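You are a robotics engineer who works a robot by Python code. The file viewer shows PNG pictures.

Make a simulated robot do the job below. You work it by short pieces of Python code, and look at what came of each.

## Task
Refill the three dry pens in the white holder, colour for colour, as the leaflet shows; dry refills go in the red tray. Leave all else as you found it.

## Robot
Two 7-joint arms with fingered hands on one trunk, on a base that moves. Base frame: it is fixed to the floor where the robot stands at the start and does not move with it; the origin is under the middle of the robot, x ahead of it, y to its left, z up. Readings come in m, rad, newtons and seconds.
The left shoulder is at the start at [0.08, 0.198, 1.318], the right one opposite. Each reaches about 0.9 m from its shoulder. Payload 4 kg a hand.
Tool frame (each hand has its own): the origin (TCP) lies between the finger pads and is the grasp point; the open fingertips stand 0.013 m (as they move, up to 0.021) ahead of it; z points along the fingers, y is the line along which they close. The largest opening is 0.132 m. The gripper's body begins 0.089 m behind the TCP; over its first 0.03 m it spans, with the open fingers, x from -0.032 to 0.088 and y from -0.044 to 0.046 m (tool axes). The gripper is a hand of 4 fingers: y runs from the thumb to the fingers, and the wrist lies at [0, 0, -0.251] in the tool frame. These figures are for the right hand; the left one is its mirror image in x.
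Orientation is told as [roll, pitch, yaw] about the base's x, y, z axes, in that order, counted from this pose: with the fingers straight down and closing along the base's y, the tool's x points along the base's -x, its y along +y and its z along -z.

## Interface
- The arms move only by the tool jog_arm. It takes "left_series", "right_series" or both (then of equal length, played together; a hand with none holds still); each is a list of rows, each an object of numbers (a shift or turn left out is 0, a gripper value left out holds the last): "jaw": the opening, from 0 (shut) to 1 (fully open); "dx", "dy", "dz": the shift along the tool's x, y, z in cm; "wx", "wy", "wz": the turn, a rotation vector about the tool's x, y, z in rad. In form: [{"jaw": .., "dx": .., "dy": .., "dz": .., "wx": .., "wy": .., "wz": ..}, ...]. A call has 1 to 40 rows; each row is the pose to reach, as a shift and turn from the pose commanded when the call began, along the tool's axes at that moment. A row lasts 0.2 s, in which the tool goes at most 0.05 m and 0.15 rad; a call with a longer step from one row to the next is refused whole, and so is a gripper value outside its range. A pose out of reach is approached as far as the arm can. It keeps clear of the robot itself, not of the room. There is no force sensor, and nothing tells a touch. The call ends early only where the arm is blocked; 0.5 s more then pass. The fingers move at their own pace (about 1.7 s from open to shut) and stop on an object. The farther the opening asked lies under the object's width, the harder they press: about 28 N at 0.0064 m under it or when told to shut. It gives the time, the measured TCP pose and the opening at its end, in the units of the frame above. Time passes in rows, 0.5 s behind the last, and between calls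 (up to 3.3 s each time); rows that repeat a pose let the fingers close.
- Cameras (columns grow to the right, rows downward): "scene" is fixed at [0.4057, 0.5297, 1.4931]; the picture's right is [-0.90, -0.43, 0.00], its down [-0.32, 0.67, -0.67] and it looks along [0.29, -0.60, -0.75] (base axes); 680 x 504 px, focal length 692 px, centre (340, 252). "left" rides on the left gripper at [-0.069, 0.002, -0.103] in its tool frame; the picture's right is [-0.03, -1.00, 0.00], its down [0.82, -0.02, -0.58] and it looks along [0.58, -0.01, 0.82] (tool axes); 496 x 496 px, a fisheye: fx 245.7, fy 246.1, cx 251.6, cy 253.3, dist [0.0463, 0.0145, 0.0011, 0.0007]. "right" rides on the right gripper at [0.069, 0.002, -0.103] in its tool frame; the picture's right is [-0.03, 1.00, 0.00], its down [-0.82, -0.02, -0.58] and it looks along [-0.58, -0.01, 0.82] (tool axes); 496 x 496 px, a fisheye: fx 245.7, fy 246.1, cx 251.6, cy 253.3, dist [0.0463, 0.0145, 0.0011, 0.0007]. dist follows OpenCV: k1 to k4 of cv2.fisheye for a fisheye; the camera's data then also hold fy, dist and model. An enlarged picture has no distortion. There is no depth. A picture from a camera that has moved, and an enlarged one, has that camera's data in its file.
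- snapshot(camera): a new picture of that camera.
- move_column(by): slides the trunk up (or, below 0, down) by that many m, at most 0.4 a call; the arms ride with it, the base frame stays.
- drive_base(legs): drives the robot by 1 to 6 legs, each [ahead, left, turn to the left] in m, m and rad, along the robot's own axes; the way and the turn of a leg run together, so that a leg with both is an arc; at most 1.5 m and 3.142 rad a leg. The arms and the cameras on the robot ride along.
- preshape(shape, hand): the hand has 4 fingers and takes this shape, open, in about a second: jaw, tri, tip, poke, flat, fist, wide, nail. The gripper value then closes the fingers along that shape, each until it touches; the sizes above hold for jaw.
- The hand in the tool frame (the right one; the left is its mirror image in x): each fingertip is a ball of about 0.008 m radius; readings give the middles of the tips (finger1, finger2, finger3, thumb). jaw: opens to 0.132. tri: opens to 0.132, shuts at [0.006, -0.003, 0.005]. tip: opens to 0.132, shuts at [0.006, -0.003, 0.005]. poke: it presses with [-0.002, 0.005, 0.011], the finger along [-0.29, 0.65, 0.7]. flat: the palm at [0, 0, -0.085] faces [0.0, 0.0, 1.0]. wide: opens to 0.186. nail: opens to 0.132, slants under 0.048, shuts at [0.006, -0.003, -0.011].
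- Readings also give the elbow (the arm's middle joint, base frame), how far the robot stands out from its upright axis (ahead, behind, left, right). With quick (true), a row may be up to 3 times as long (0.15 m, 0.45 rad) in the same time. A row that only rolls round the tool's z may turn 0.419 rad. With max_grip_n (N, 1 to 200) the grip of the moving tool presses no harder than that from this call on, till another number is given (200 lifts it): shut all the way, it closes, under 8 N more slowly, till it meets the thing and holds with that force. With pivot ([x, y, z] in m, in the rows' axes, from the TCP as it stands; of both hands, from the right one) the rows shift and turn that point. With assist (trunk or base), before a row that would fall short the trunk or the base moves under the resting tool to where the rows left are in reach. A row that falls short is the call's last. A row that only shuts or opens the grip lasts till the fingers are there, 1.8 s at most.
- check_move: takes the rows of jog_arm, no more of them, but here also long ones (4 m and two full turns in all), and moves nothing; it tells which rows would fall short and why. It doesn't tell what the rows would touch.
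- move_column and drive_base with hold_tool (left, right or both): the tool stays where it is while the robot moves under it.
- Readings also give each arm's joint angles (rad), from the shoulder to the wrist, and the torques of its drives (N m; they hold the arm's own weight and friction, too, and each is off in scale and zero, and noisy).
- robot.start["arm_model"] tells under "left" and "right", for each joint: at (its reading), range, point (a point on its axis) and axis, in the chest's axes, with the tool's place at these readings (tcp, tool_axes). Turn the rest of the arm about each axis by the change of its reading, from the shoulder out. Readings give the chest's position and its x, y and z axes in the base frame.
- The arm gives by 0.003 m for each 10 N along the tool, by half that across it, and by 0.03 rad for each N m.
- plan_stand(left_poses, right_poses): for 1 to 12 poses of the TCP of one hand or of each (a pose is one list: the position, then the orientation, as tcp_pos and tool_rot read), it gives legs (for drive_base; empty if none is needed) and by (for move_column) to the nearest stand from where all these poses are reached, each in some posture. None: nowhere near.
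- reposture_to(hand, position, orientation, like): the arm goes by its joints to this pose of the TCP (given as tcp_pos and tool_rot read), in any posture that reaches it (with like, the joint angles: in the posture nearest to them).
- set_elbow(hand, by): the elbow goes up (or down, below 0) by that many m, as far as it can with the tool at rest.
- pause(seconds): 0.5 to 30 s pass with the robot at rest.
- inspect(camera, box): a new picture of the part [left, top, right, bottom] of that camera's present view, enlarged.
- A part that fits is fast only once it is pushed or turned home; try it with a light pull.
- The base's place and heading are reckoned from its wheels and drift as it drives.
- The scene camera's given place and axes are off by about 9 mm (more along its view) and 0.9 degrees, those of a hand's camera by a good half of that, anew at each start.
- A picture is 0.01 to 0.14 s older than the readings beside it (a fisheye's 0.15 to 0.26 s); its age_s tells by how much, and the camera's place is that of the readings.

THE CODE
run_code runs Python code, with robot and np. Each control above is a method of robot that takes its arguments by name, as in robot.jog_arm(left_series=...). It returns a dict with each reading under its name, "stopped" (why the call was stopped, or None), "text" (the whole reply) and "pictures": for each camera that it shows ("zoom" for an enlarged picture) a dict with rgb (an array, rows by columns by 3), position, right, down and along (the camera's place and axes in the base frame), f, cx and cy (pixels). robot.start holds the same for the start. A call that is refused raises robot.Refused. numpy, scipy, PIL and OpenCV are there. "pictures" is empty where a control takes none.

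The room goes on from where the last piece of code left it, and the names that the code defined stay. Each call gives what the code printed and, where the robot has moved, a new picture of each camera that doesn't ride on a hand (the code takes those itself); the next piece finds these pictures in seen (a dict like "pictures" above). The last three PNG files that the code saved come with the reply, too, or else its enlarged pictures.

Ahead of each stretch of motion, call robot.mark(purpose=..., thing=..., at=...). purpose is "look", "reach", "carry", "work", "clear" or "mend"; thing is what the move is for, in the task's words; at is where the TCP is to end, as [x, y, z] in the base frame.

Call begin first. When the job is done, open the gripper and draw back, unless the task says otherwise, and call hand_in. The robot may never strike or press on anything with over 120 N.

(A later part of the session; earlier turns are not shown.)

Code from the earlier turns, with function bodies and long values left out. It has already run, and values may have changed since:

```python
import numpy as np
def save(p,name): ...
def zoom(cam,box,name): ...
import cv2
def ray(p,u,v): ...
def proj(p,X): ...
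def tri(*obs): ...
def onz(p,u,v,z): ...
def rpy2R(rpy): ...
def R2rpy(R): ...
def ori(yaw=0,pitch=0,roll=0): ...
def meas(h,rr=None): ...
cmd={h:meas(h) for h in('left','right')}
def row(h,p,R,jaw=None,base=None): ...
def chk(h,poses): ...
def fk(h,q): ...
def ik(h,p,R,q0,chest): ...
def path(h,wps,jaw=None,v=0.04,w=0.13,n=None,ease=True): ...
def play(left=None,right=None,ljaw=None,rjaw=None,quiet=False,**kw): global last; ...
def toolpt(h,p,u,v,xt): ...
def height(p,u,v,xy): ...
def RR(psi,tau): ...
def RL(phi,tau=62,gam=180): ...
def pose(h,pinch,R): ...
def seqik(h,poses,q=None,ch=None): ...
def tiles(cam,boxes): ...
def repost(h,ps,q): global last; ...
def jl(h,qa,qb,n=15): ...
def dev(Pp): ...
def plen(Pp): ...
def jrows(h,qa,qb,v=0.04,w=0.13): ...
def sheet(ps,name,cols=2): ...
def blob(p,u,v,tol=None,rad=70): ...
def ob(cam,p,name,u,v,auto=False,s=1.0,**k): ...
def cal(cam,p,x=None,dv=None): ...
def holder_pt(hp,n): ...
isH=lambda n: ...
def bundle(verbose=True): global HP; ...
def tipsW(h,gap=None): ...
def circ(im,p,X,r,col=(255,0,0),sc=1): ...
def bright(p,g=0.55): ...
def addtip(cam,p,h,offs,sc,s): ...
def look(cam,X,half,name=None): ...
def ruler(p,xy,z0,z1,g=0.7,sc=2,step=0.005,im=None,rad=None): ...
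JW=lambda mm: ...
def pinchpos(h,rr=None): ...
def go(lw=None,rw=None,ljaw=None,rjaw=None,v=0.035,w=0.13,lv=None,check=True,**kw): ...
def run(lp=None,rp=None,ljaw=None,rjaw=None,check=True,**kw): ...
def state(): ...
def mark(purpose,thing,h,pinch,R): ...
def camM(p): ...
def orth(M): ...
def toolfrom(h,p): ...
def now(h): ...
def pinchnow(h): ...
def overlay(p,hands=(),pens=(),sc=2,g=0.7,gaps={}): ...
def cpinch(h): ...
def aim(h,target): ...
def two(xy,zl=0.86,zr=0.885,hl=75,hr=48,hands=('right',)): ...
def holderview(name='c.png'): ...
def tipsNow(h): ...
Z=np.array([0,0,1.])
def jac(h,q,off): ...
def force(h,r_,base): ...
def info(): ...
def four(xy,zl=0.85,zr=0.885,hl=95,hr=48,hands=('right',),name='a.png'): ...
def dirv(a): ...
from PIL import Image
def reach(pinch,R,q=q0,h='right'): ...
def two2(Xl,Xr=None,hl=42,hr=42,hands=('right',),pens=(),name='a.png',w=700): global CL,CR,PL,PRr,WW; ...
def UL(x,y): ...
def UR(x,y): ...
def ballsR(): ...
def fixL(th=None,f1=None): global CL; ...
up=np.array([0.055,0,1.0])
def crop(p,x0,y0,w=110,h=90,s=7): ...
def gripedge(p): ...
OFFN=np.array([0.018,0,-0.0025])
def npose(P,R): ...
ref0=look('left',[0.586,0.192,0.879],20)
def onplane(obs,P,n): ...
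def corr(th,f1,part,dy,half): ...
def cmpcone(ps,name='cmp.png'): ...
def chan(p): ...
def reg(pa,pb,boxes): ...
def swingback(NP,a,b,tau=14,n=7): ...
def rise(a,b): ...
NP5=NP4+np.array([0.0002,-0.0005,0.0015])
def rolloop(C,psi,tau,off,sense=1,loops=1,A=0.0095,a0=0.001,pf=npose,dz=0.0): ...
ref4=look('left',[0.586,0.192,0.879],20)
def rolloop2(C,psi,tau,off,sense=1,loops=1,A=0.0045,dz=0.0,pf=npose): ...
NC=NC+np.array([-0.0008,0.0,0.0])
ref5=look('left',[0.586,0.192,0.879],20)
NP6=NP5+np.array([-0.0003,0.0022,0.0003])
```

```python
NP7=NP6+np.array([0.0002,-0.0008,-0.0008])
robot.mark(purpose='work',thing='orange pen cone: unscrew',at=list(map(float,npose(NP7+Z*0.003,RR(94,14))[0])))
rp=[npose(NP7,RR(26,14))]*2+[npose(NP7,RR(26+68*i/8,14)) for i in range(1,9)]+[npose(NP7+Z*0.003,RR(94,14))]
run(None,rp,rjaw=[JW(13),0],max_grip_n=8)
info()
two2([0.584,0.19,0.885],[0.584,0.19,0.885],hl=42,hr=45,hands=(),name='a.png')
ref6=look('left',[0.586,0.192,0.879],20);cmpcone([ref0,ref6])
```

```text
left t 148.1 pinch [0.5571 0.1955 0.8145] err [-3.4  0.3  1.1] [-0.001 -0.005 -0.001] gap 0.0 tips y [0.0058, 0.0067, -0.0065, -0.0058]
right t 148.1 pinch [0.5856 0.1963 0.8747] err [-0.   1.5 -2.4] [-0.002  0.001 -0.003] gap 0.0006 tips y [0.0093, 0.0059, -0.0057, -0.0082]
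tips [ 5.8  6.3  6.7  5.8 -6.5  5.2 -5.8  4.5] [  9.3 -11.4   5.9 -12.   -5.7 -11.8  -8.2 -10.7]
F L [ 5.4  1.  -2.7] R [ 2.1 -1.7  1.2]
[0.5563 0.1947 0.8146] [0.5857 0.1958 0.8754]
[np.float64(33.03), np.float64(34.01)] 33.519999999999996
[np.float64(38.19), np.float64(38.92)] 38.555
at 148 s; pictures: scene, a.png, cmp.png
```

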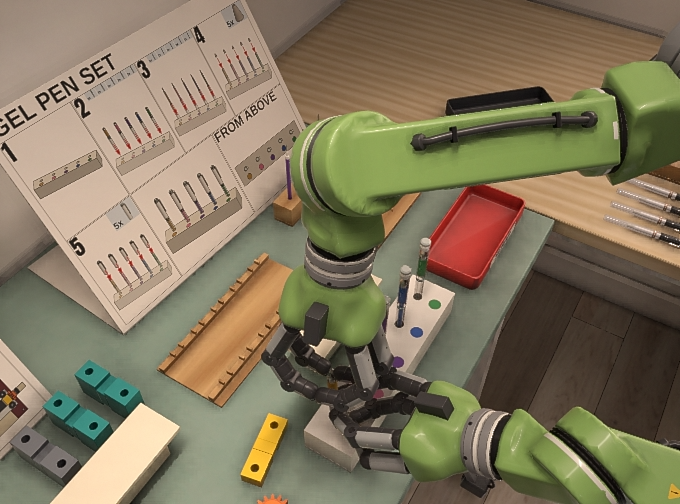

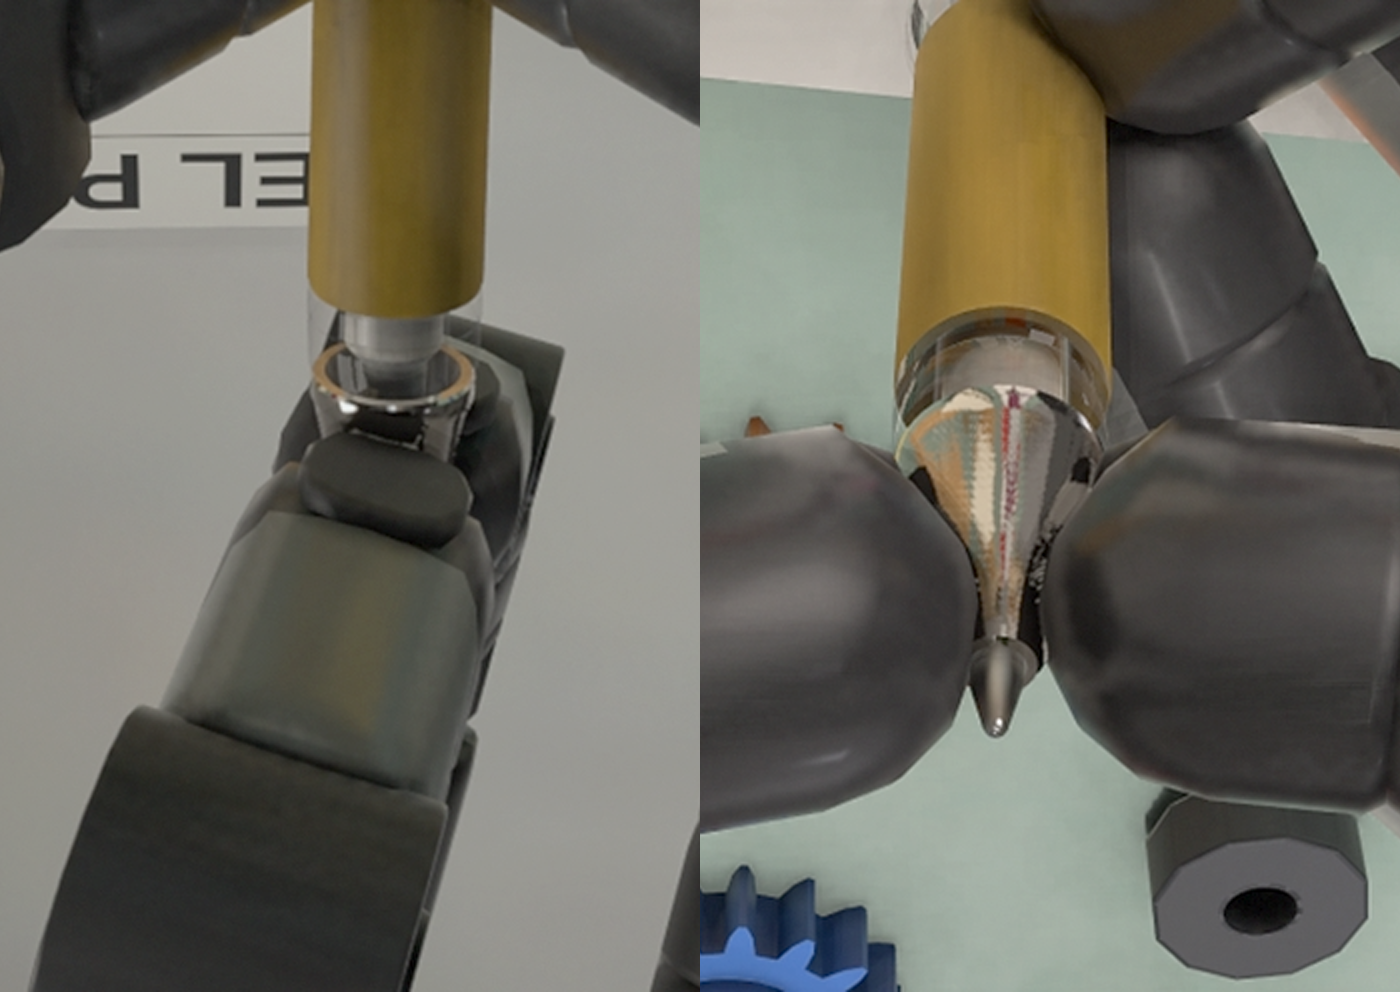

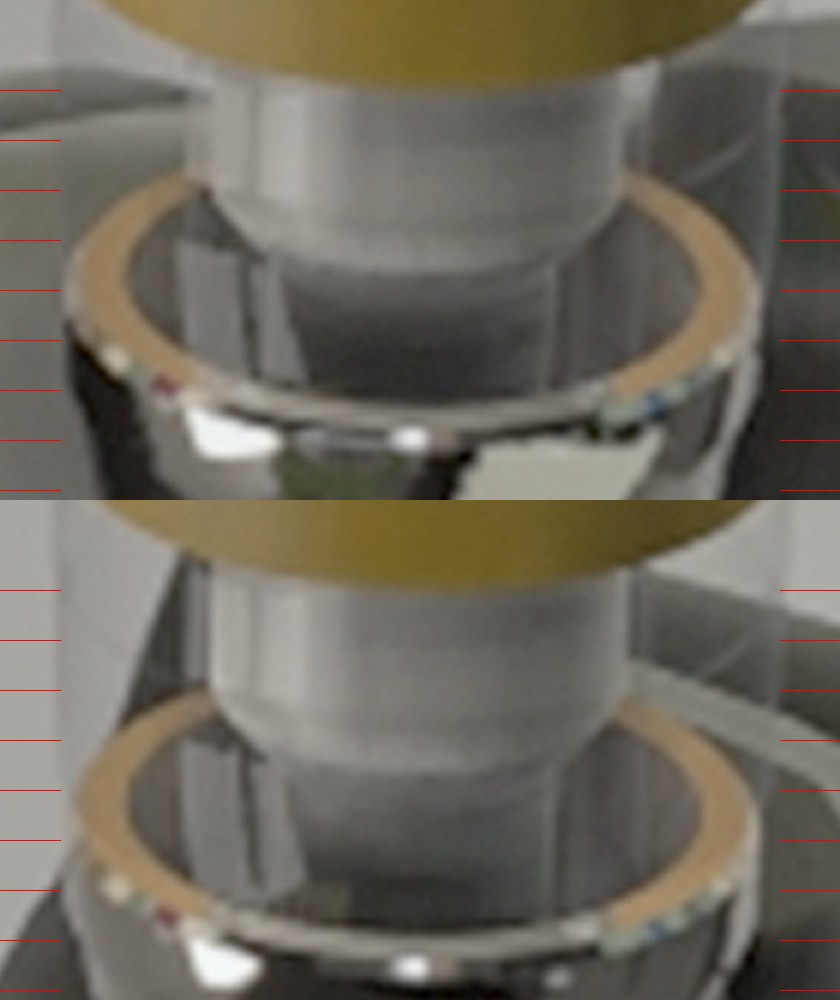

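```python
def strokes(NP,a,b,n,tau=14,N=8,lift=0.003,dz=0.00014,opened=False,back=True,op=13,pf=npose):
    rp=[];jw=[];k=int(np.ceil(abs(b-a)/8.5))
    for s in range(n):
        P=NP+Z*dz*s
        if s>0 or back:
            if s>0 or not opened: rp.append(rp[-1] if rp else cmd['right']);jw.append(JW(op))
            for i in range(1,k+1): rp.append(pf(P,RR(b+(a-b)*i/k,tau)));jw.append(JW(op))
        else: rp.append(pf(P,RR(a,tau)));jw.append(JW(op))
        rp.append(pf(P,RR(a,tau)));jw.append(0)
        for i in range(1,k+1): rp.append(pf(P,RR(a+(b-a)*i/k,tau)));jw.append(0)
    if lift: rp.append(pf(P+Z*lift,RR(b,tau)));jw.append(0)
    run(None,rp,rjaw=jw,max_grip_n=N)
    return P+Z*dz
def conecheck(X=[0.584,0.19,0.885]):
    global refn
    info();two2(X,X,hl=42,hr=45,hands=(),name='a.png')
    refn=look('left',[X[0]+0.002,X[1]+0.002,0.879],20)
    try: cmpcone([ref0,refn])
    except Exception as e: print(e)
robot.mark(purpose='work',thing='orange pen cone: unscrew',at=list(map(float,npose(NP7+Z*0.003,RR(94,14))[0])))
NP7=strokes(NP7+np.array([0,-0.0005,0]),26,94,2)
conecheck()
```

```text
left t 159.4 pinch [0.5572 0.1957 0.8145] err [-3.3  0.5  1.1] [-0.002 -0.006 -0.001] gap 0.0 tips y [0.0058, 0.0067, -0.0065, -0.0058]
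right t 159.4 pinch [0.586  0.196  0.8747] err [ 0.3  1.8 -2.6] [-0.005  0.004  0.005] gap 0.0013 tips y [0.0093, 0.0059, -0.0057, -0.0072]
tips [ 5.8  6.3  6.7  5.8 -6.5  5.2 -5.8  4.5] [  9.3 -11.4   5.9 -12.   -5.7 -11.8  -7.2 -10.5]
F L [1.3 0.9 0.1] R [ 2.8 -1.   1.6]
[0.5564 0.1948 0.8146] [0.5859 0.1949 0.8744]
[np.float64(33.03), np.float64(34.01)] 33.519999999999996
[np.float64(40.74), np.float64(41.43)] 41.085
at 159 s; pictures: scene, a.png, cmp.png
```

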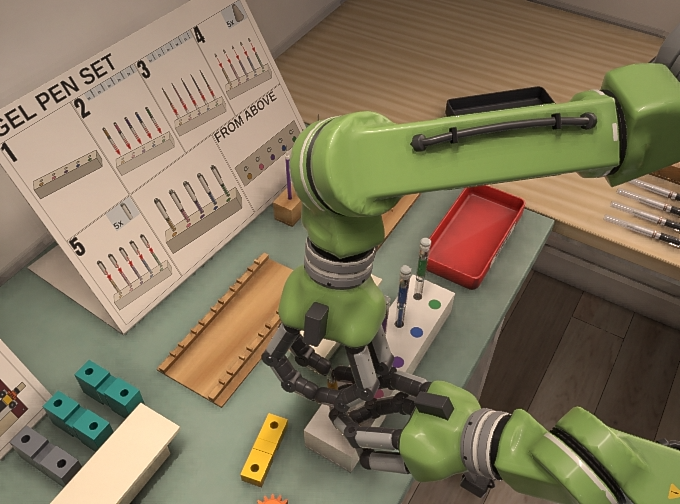

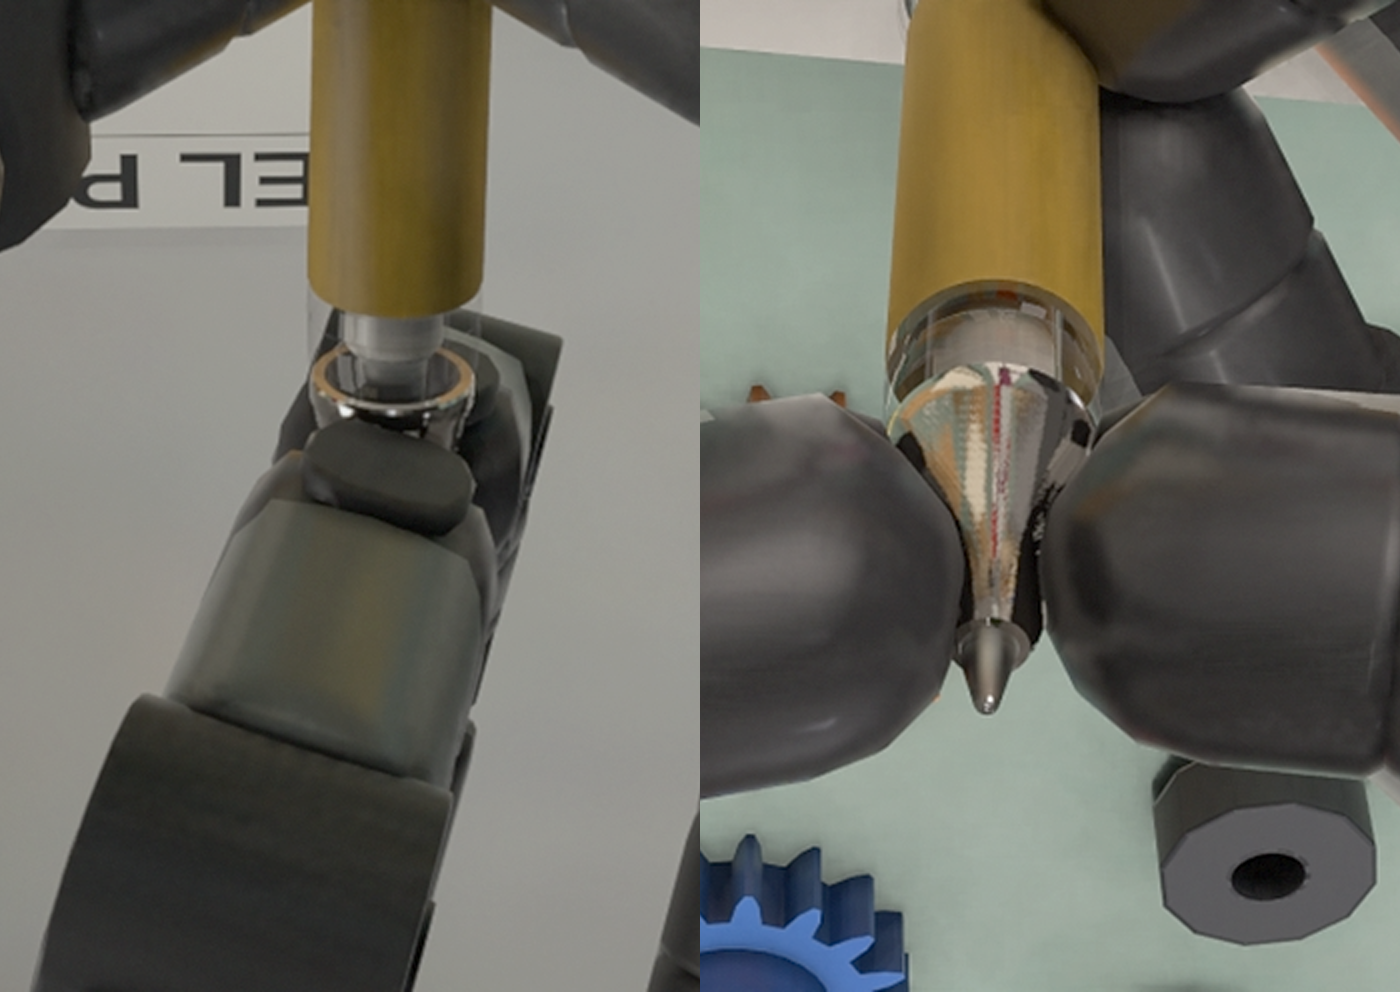

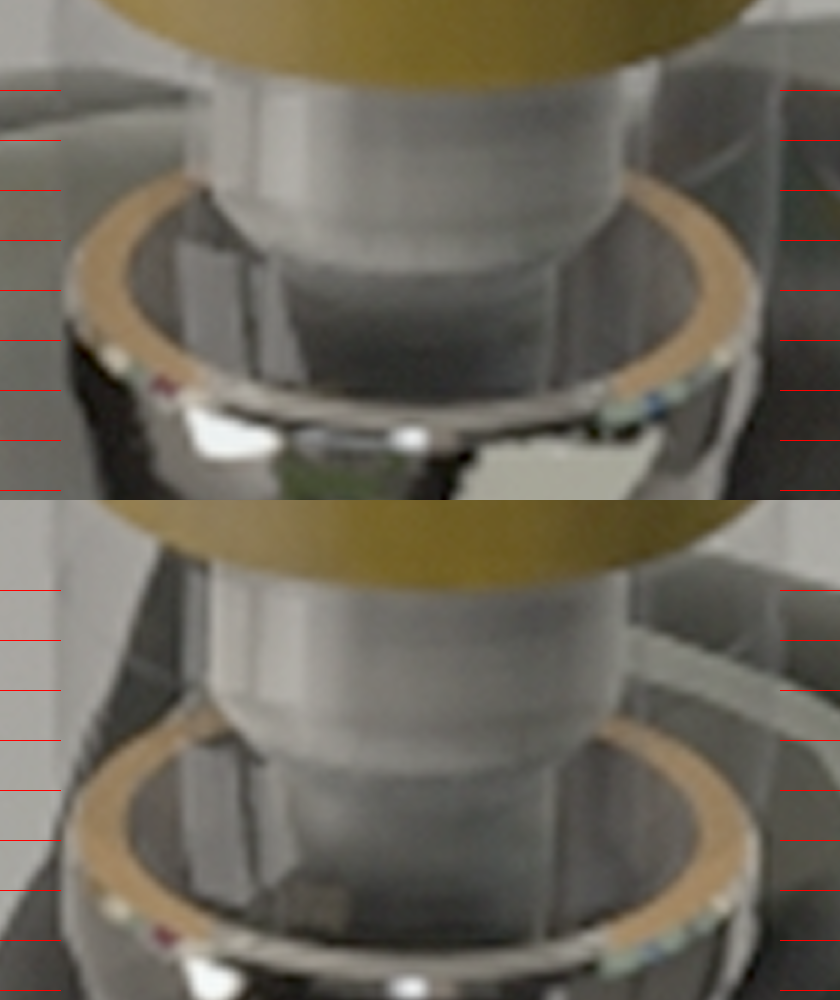

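```python
def cmpcone(ps,name='cmp.png'):
    outs=[]
    for p in ps:
        xc,ye,w=gripedge(p)
        M=np.array([[5,0,-5*(xc-70)],[0,5,-5*(ye-15)]],float)
        o=cv2.warpAffine(bright(p,0.6),M,(700,650),flags=cv2.INTER_CUBIC)
        for y in range(75,650,52): cv2.line(o,(0,y),(50,y),(255,0,0),1);cv2.line(o,(650,y),(700,y),(255,0,0),1)
        outs.append(o)
        im=p['rgb'].astype(float);yel=(im[...,0]-im[...,2]);res=[]
        for a,b in((-60,-36),(34,58)):
            sub=yel[int(ye)+8:int(ye)+90,int(xc)+a:int(xc)+b].clip(16,None)-16
            yy,xx=np.mgrid[:sub.shape[0],:sub.shape[1]]
            res.append(float(round((sub*yy).sum()/sub.sum()+int(ye)+8-ye,2)))
        print(res,'rise',round((np.mean(res)-33.5)/10.2,2))
    Image.fromarray(np.hstack(outs)).save(name)
NP7=strokes(NP7+np.array([0,-0.0003,0.0003]),26,94,2)
conecheck()
```

```text
left t 170.9 pinch [0.5572 0.1959 0.8146] err [-3.3  0.7  1.2] [-0.001 -0.006  0.001] gap 0.0 tips y [0.0058, 0.0067, -0.0065, -0.0058]
right t 170.9 pinch [0.5854 0.193  0.8777] err [-0.3 -0.9 -0.2] [-0.005  0.003  0.003] gap 0.0005 tips y [0.0091, 0.0059, -0.0057, -0.0086]
tips [ 5.8  6.3  6.7  5.8 -6.5  5.2 -5.8  4.5] [  9.1 -10.    5.9 -12.   -5.7 -11.8  -8.6 -10.7]
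F L [ 7.2 -1.2 -4.2] R [2.2 0.3 1.3]
[0.5564 0.1951 0.8146] [0.5849 0.1953 0.8785]
[33.04, 34.07] rise 0.01
[45.82, 46.33] rise 1.23
at 171 s; pictures: scene, a.png, cmp.png
```

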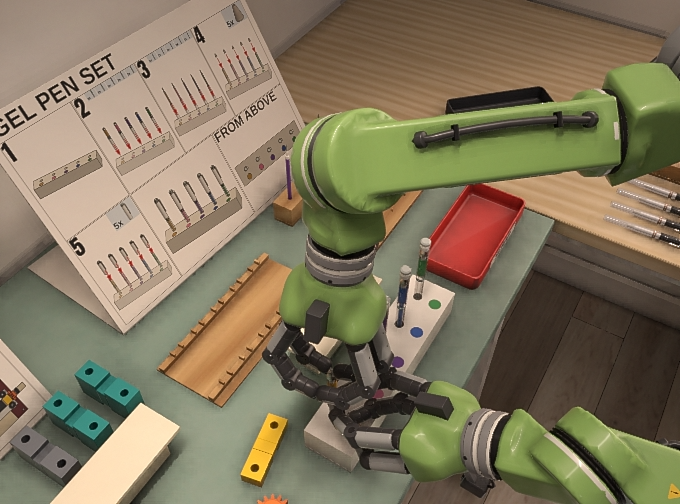

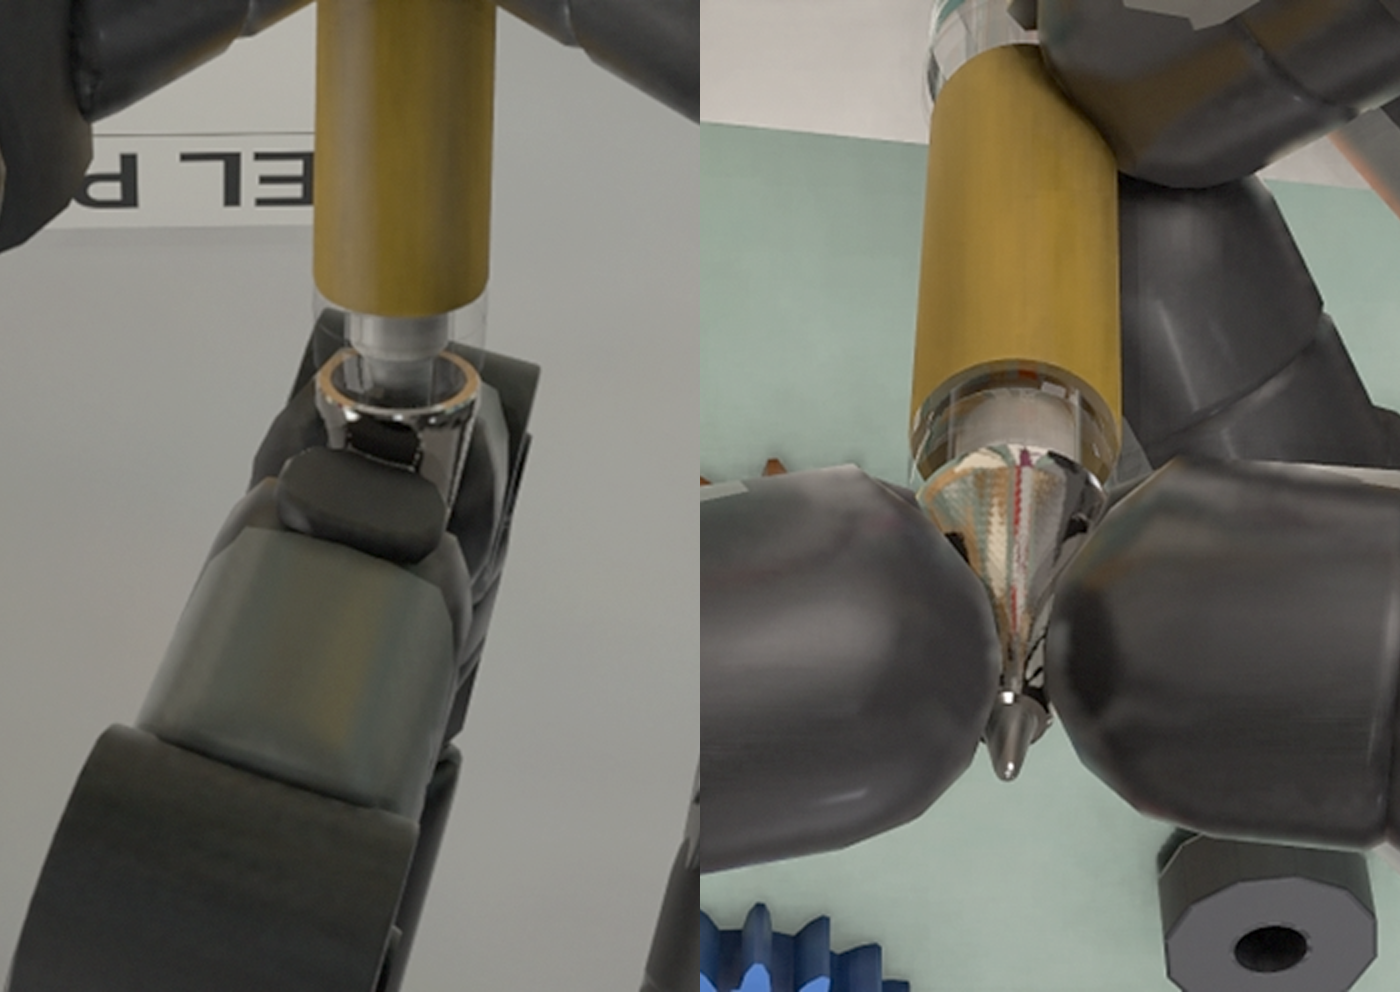

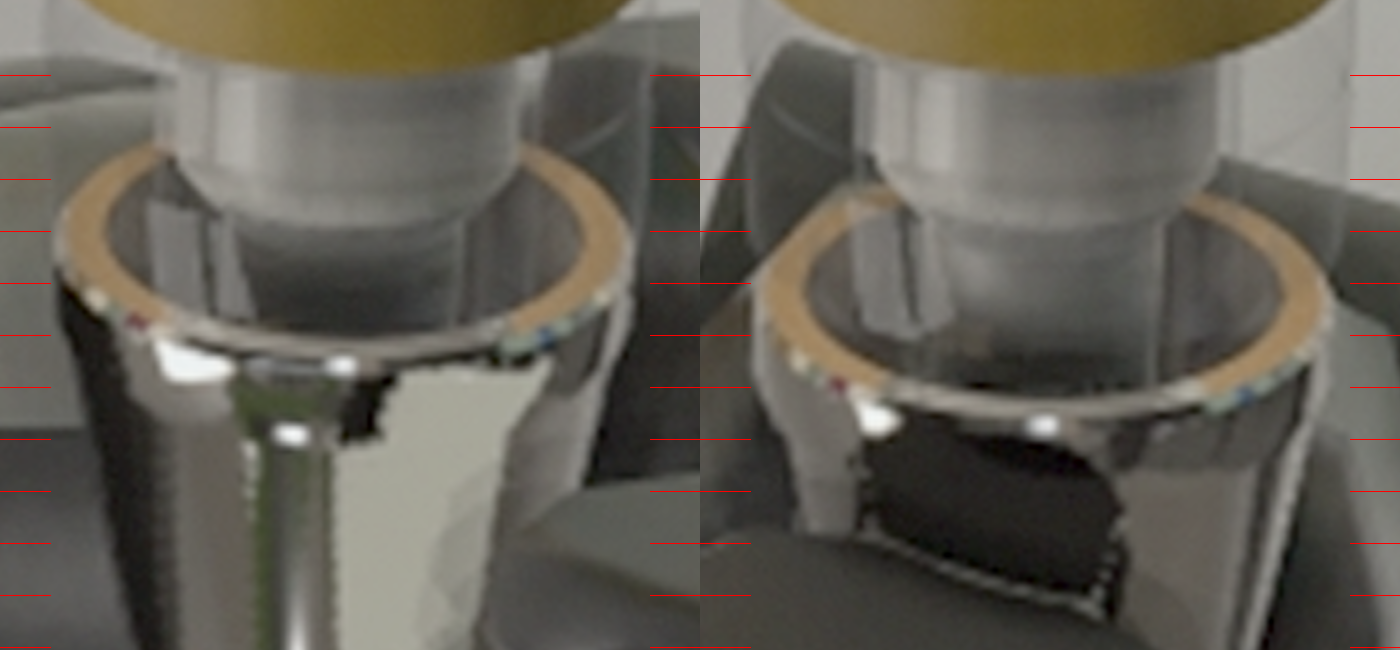

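```python
NP7=strokes(NP7+np.array([0,0.0008,-0.0003]),26,94,2)
conecheck()
```

```text
left t 181.9 pinch [0.5572 0.1956 0.8146] err [-3.3  0.4  1.2] [-0.001 -0.005 -0.001] gap 0.0 tips y [0.0058, 0.0067, -0.0065, -0.0058]
right t 181.9 pinch [0.5842 0.1948 0.8759] err [-1.4  0.1 -2. ] [-0.004  0.002 -0.   ] gap 0.0004 tips y [0.0105, 0.0059, -0.0052, -0.0088]
tips [ 5.8  6.3  6.7  5.8 -6.5  5.2 -5.8  4.5] [ 10.5 -10.1   5.9 -12.   -5.2 -12.6  -8.8 -10.8]
F L [ 5.4  0.6 -3.3] R [ 2.9 -0.6  1.7]
[0.5564 0.1949 0.8147] [0.586  0.1954 0.8771]
[33.04, 34.07] rise 0.01
[48.98, 49.78] rise 1.56
at 182 s; pictures: scene, a.png, cmp.png
```

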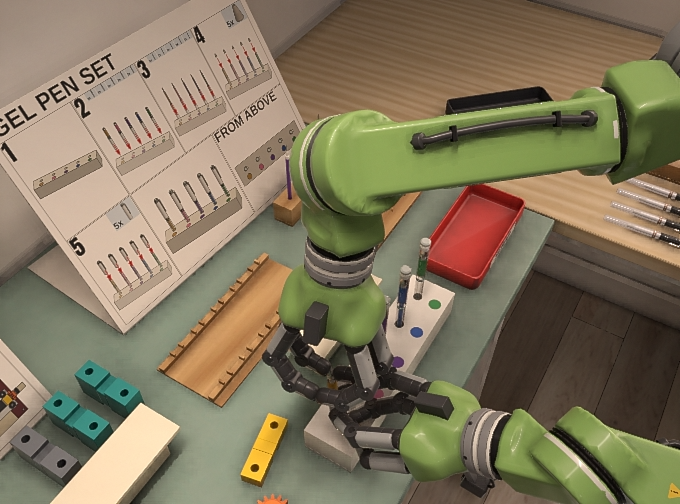

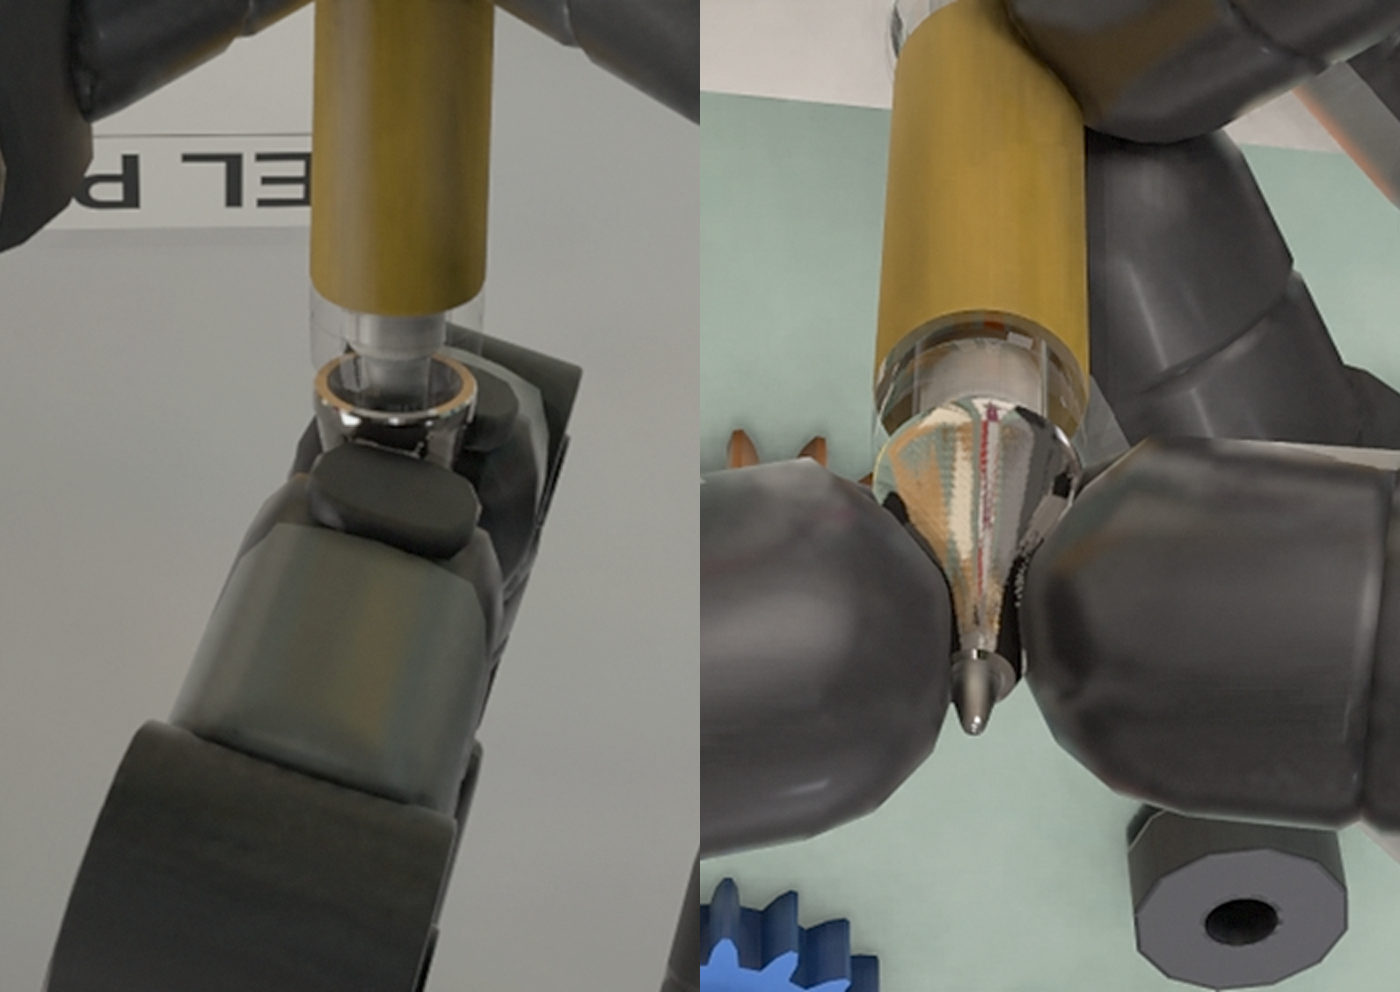

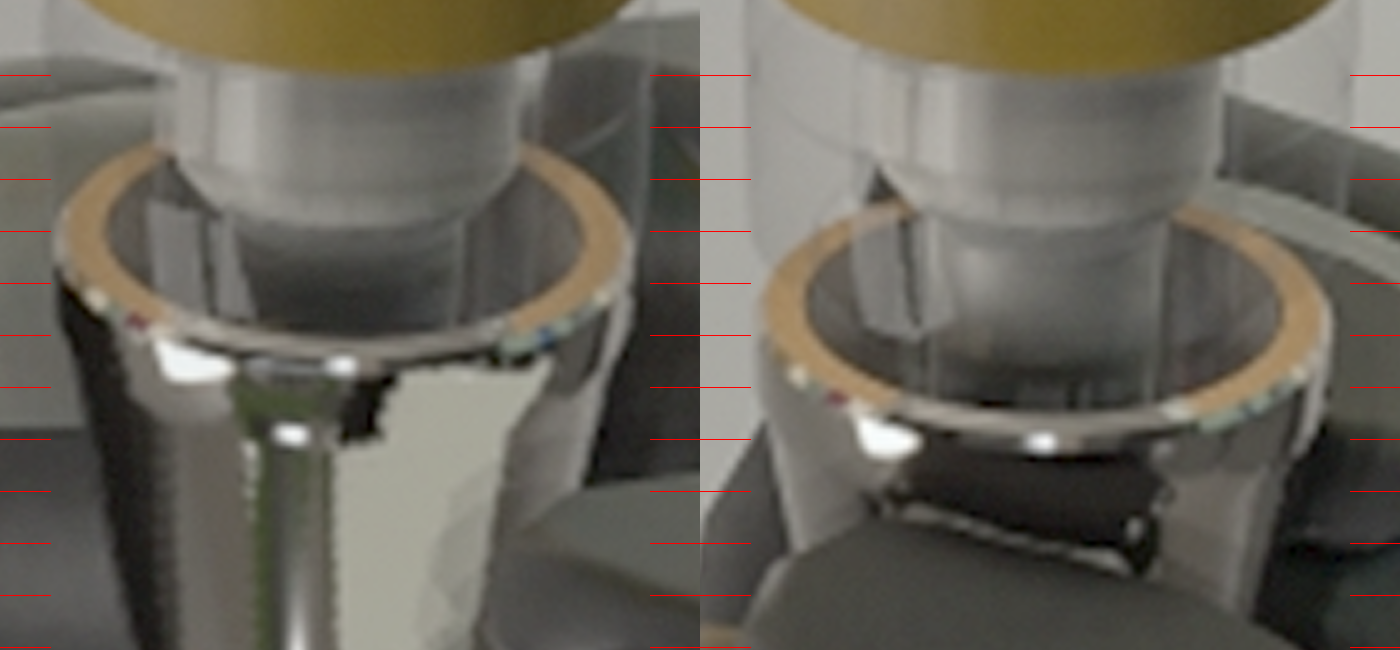

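```python
NP7=strokes(NP7+np.array([0,-0.0002,0.0]),26,94,2,dz=0.00016)
conecheck()
```

```text
left t 193.4 pinch [0.5573 0.1955 0.8147] err [-3.2  0.3  1.3] [-0.001 -0.006 -0.001] gap 0.0 tips y [0.0058, 0.0067, -0.0065, -0.0058]
right t 193.4 pinch [0.5844 0.1936 0.8774] err [-1.2 -1.  -0.7] [-0.002  0.002 -0.001] gap 0.0009 tips y [0.0105, 0.0059, -0.0057, -0.0081]
tips [ 5.8  6.3  6.7  5.8 -6.5  5.2 -5.8  4.5] [ 10.5 -10.1   5.9 -12.   -5.7 -11.8  -8.1 -11.9]
F L [ 4.5  0.5 -2. ] R [ 3.  -0.8  1.4]
[0.5565 0.1948 0.8148] [0.5854 0.194  0.8785]
[33.04, 34.07] rise 0.01
[69.73, 68.66] rise 3.5
at 193 s; pictures: scene, a.png, cmp.png
```

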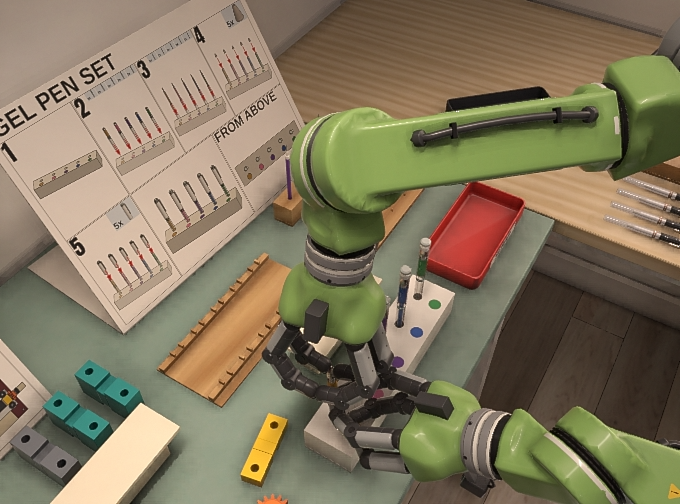

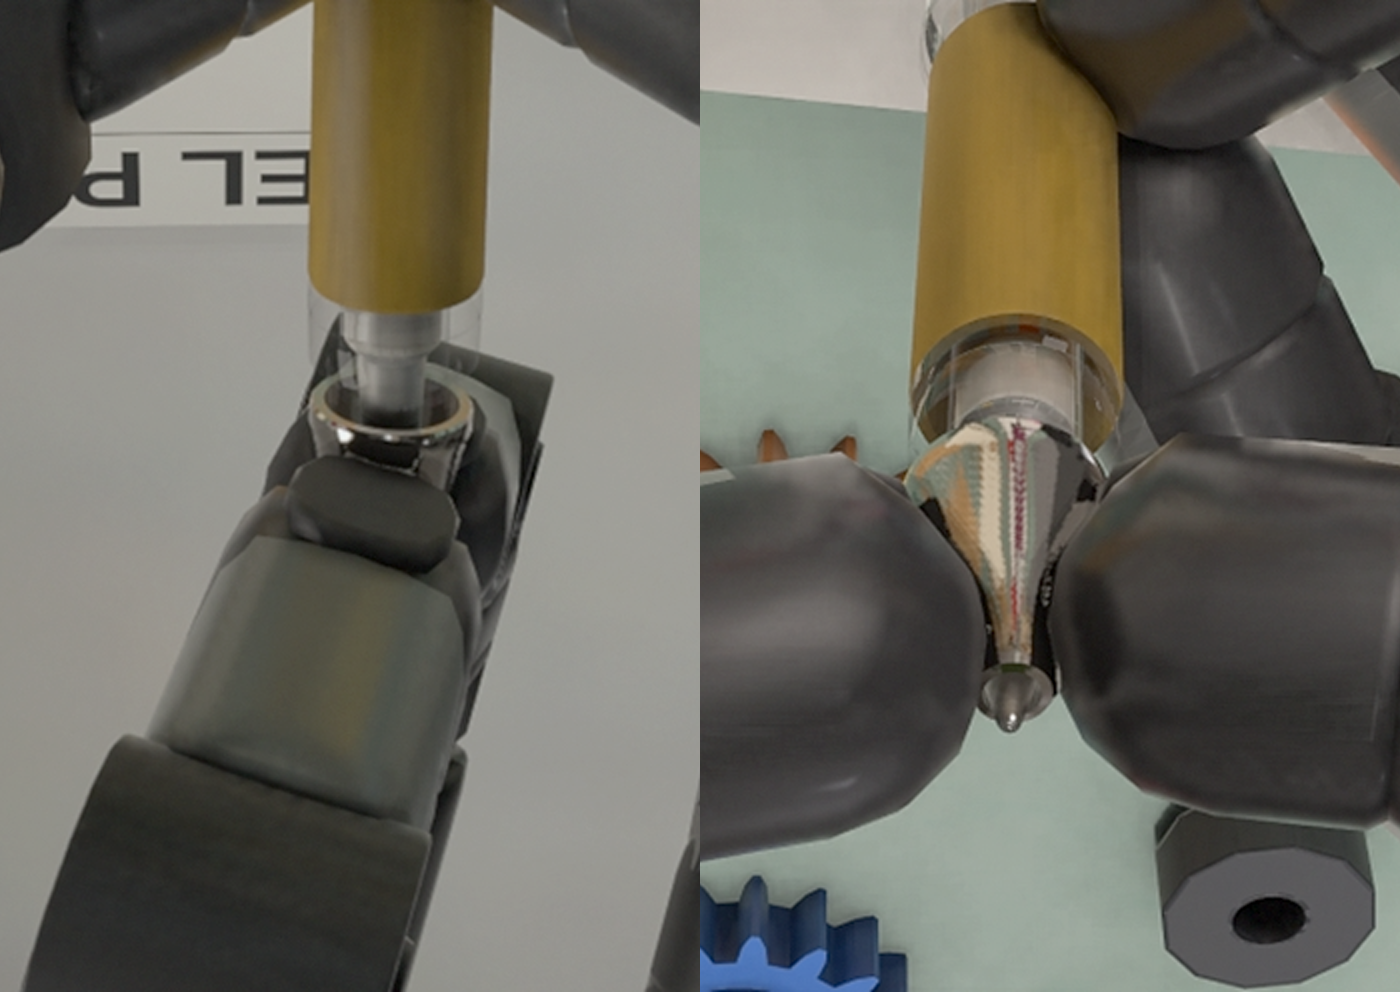

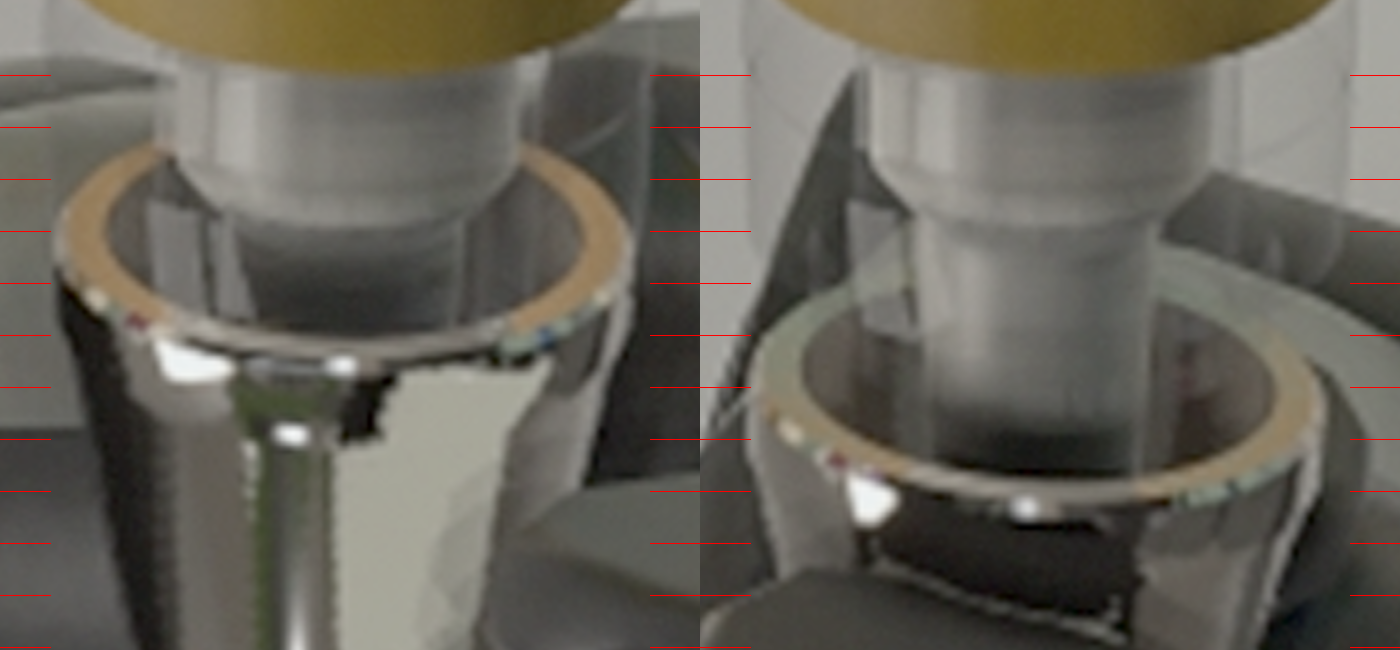

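```python
def ncmd(): return cmd['right'][0]+cmd['right'][1]@OFFN
def ngo(wps,v=0.04,**kw):
    rp=path('right',[npose(*a) for a in wps],v=v)
    return run(None,rp,**kw)
c=ncmd();print(c)
S0=np.array([0.6725,-0.086]);RS=RR(35,14)
robot.mark(purpose='carry',thing='orange pen cone to a small peg',at=list(map(float,npose([*S0,0.772],RS)[0])))
ngo([(c+up*0.008,RR(94,14)),(c+up*0.02,RR(94,14)),(c+up*0.04+[0.003,0,0],RR(88,14)),([0.62,0.15,0.945],RR(72,14)),([0.66,0.02,0.90],RR(50,14)),([0.671,-0.075,0.82],RS),([*S0,0.792],RS)],rjaw=0)
info()
ps_=look('scene',[*S0,0.785],42);pr_=look('right',[*S0,0.782],50)
Image.fromarray(np.hstack([overlay(pr_)[:,146:846],overlay(ps_)[:992,330:1030]])).save('a.png')
po=look('left',[0.586,0.192,0.885],30);Image.fromarray(overlay(po,[],[((0.586,0.192),0.87,0.90)])).save('b.png')
```

```text
[0.5858 0.1928 0.8853]
left t 196.9 pinch [0.5566 0.1955 0.8152] err [-3.8  0.3  1.8] [-0.003 -0.004  0.002] gap 0.0 tips y [0.0058, 0.0067, -0.0065, -0.0058]
right t 196.9 pinch [ 0.6781 -0.0785  0.7926] err [3.9 6.6 8. ] [-0.011 -0.012  0.008] gap 0.0001 tips y [0.0049, 0.007, -0.0035, -0.0057]
tips [ 5.8  6.3  6.7  5.8 -6.5  5.2 -5.8  4.5] [  4.9 -12.    7.  -10.8  -3.5 -12.1  -5.7 -11.7]
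F L [ 4.6  1.6 -3.1] R [ -2.   -7.  -13.4]
[0.5573 0.1964 0.8141] [ 0.6802 -0.0805  0.7939]
at 197 s; pictures: scene, a.png, b.png
```

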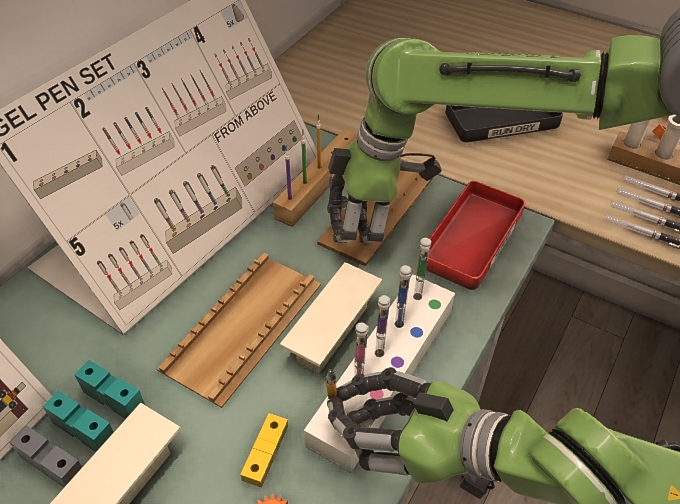

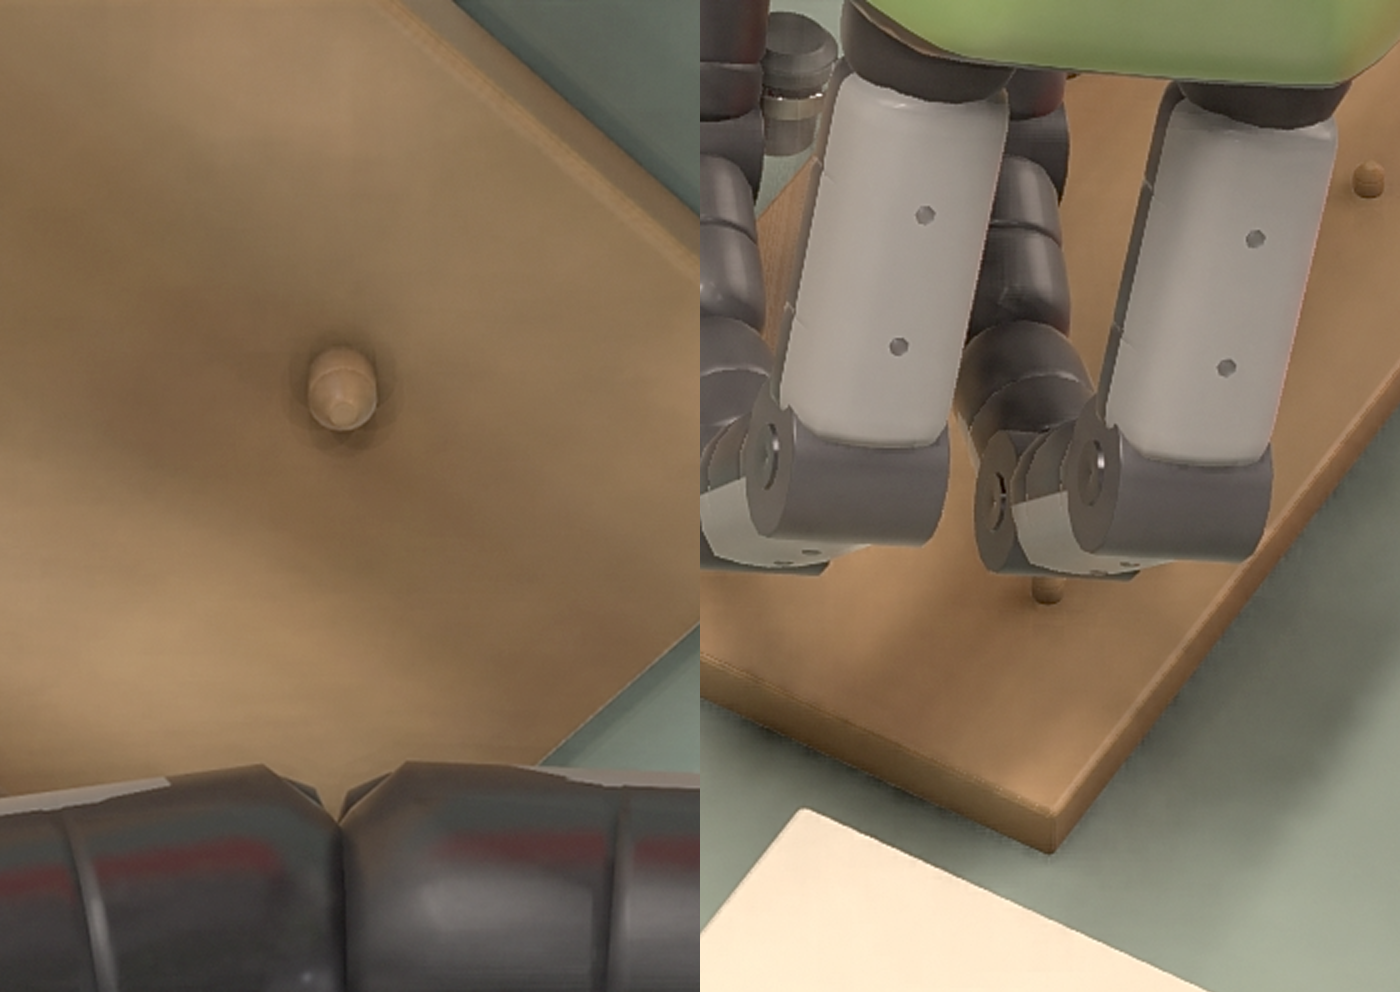

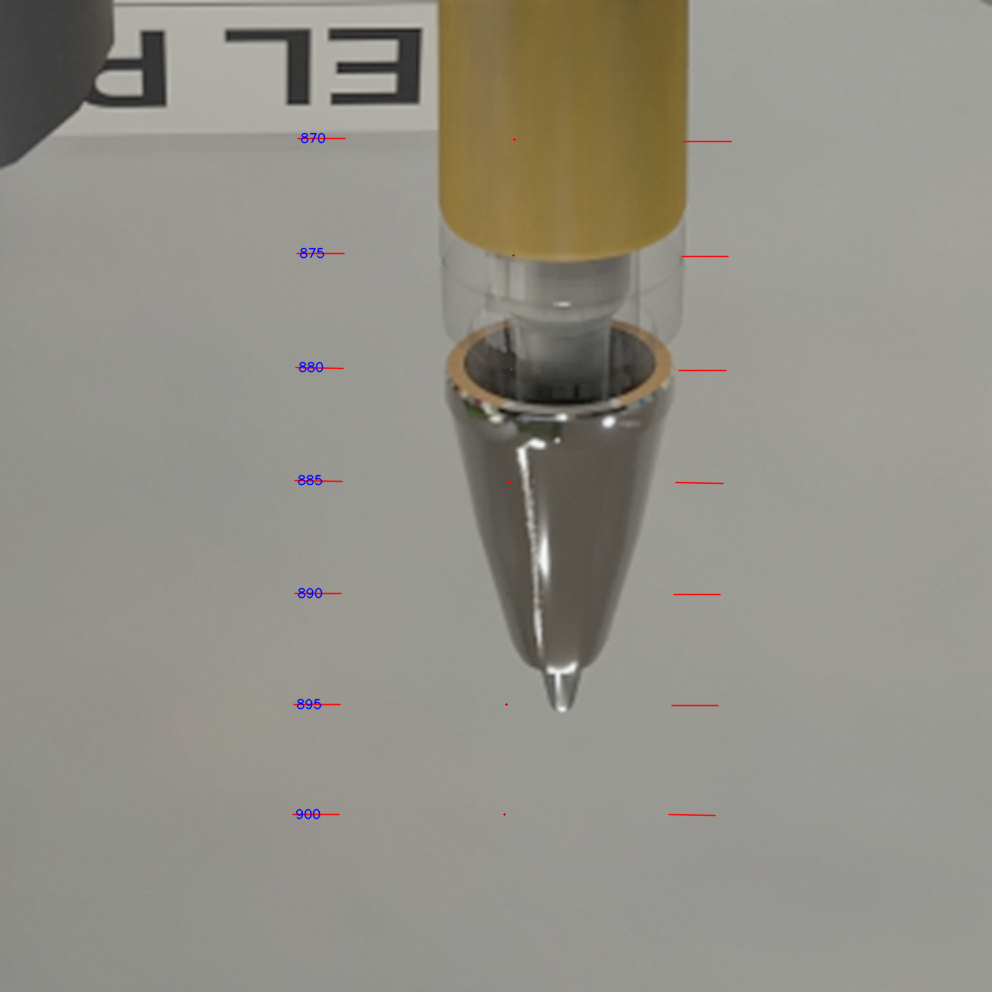

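```python
robot.mark(purpose='mend',thing='lift off the parked cap',at=list(map(float,npose([0.668,-0.07,0.86],RS)[0])))
ngo([([0.672,-0.083,0.812],RS),([0.668,-0.07,0.86],RS)],rjaw=JW(14))
ps_=look('scene',[0.717,-0.09,0.80],42);pr_=look('right',[0.70,-0.09,0.79],80)
Image.fromarray(np.hstack([overlay(pr_),overlay(ps_)[:992,330:1030]])).save('a.png')
```

```text
left t 198.8 pinch [0.5565 0.1949 0.814 ] err [-4.  -0.3  0.6] [-0.001 -0.005  0.   ] gap 0.0 tips y [0.0058, 0.0067, -0.0078, -0.0058]
right t 198.8 pinch [ 0.6713 -0.0699  0.8524] err [ 1.9 -0.9 -0.4] [-0.005  0.004 -0.   ] gap 0.0128 tips y [0.015, 0.0147, -0.0157, -0.0154]
at 199 s; pictures: scene, a.png
```

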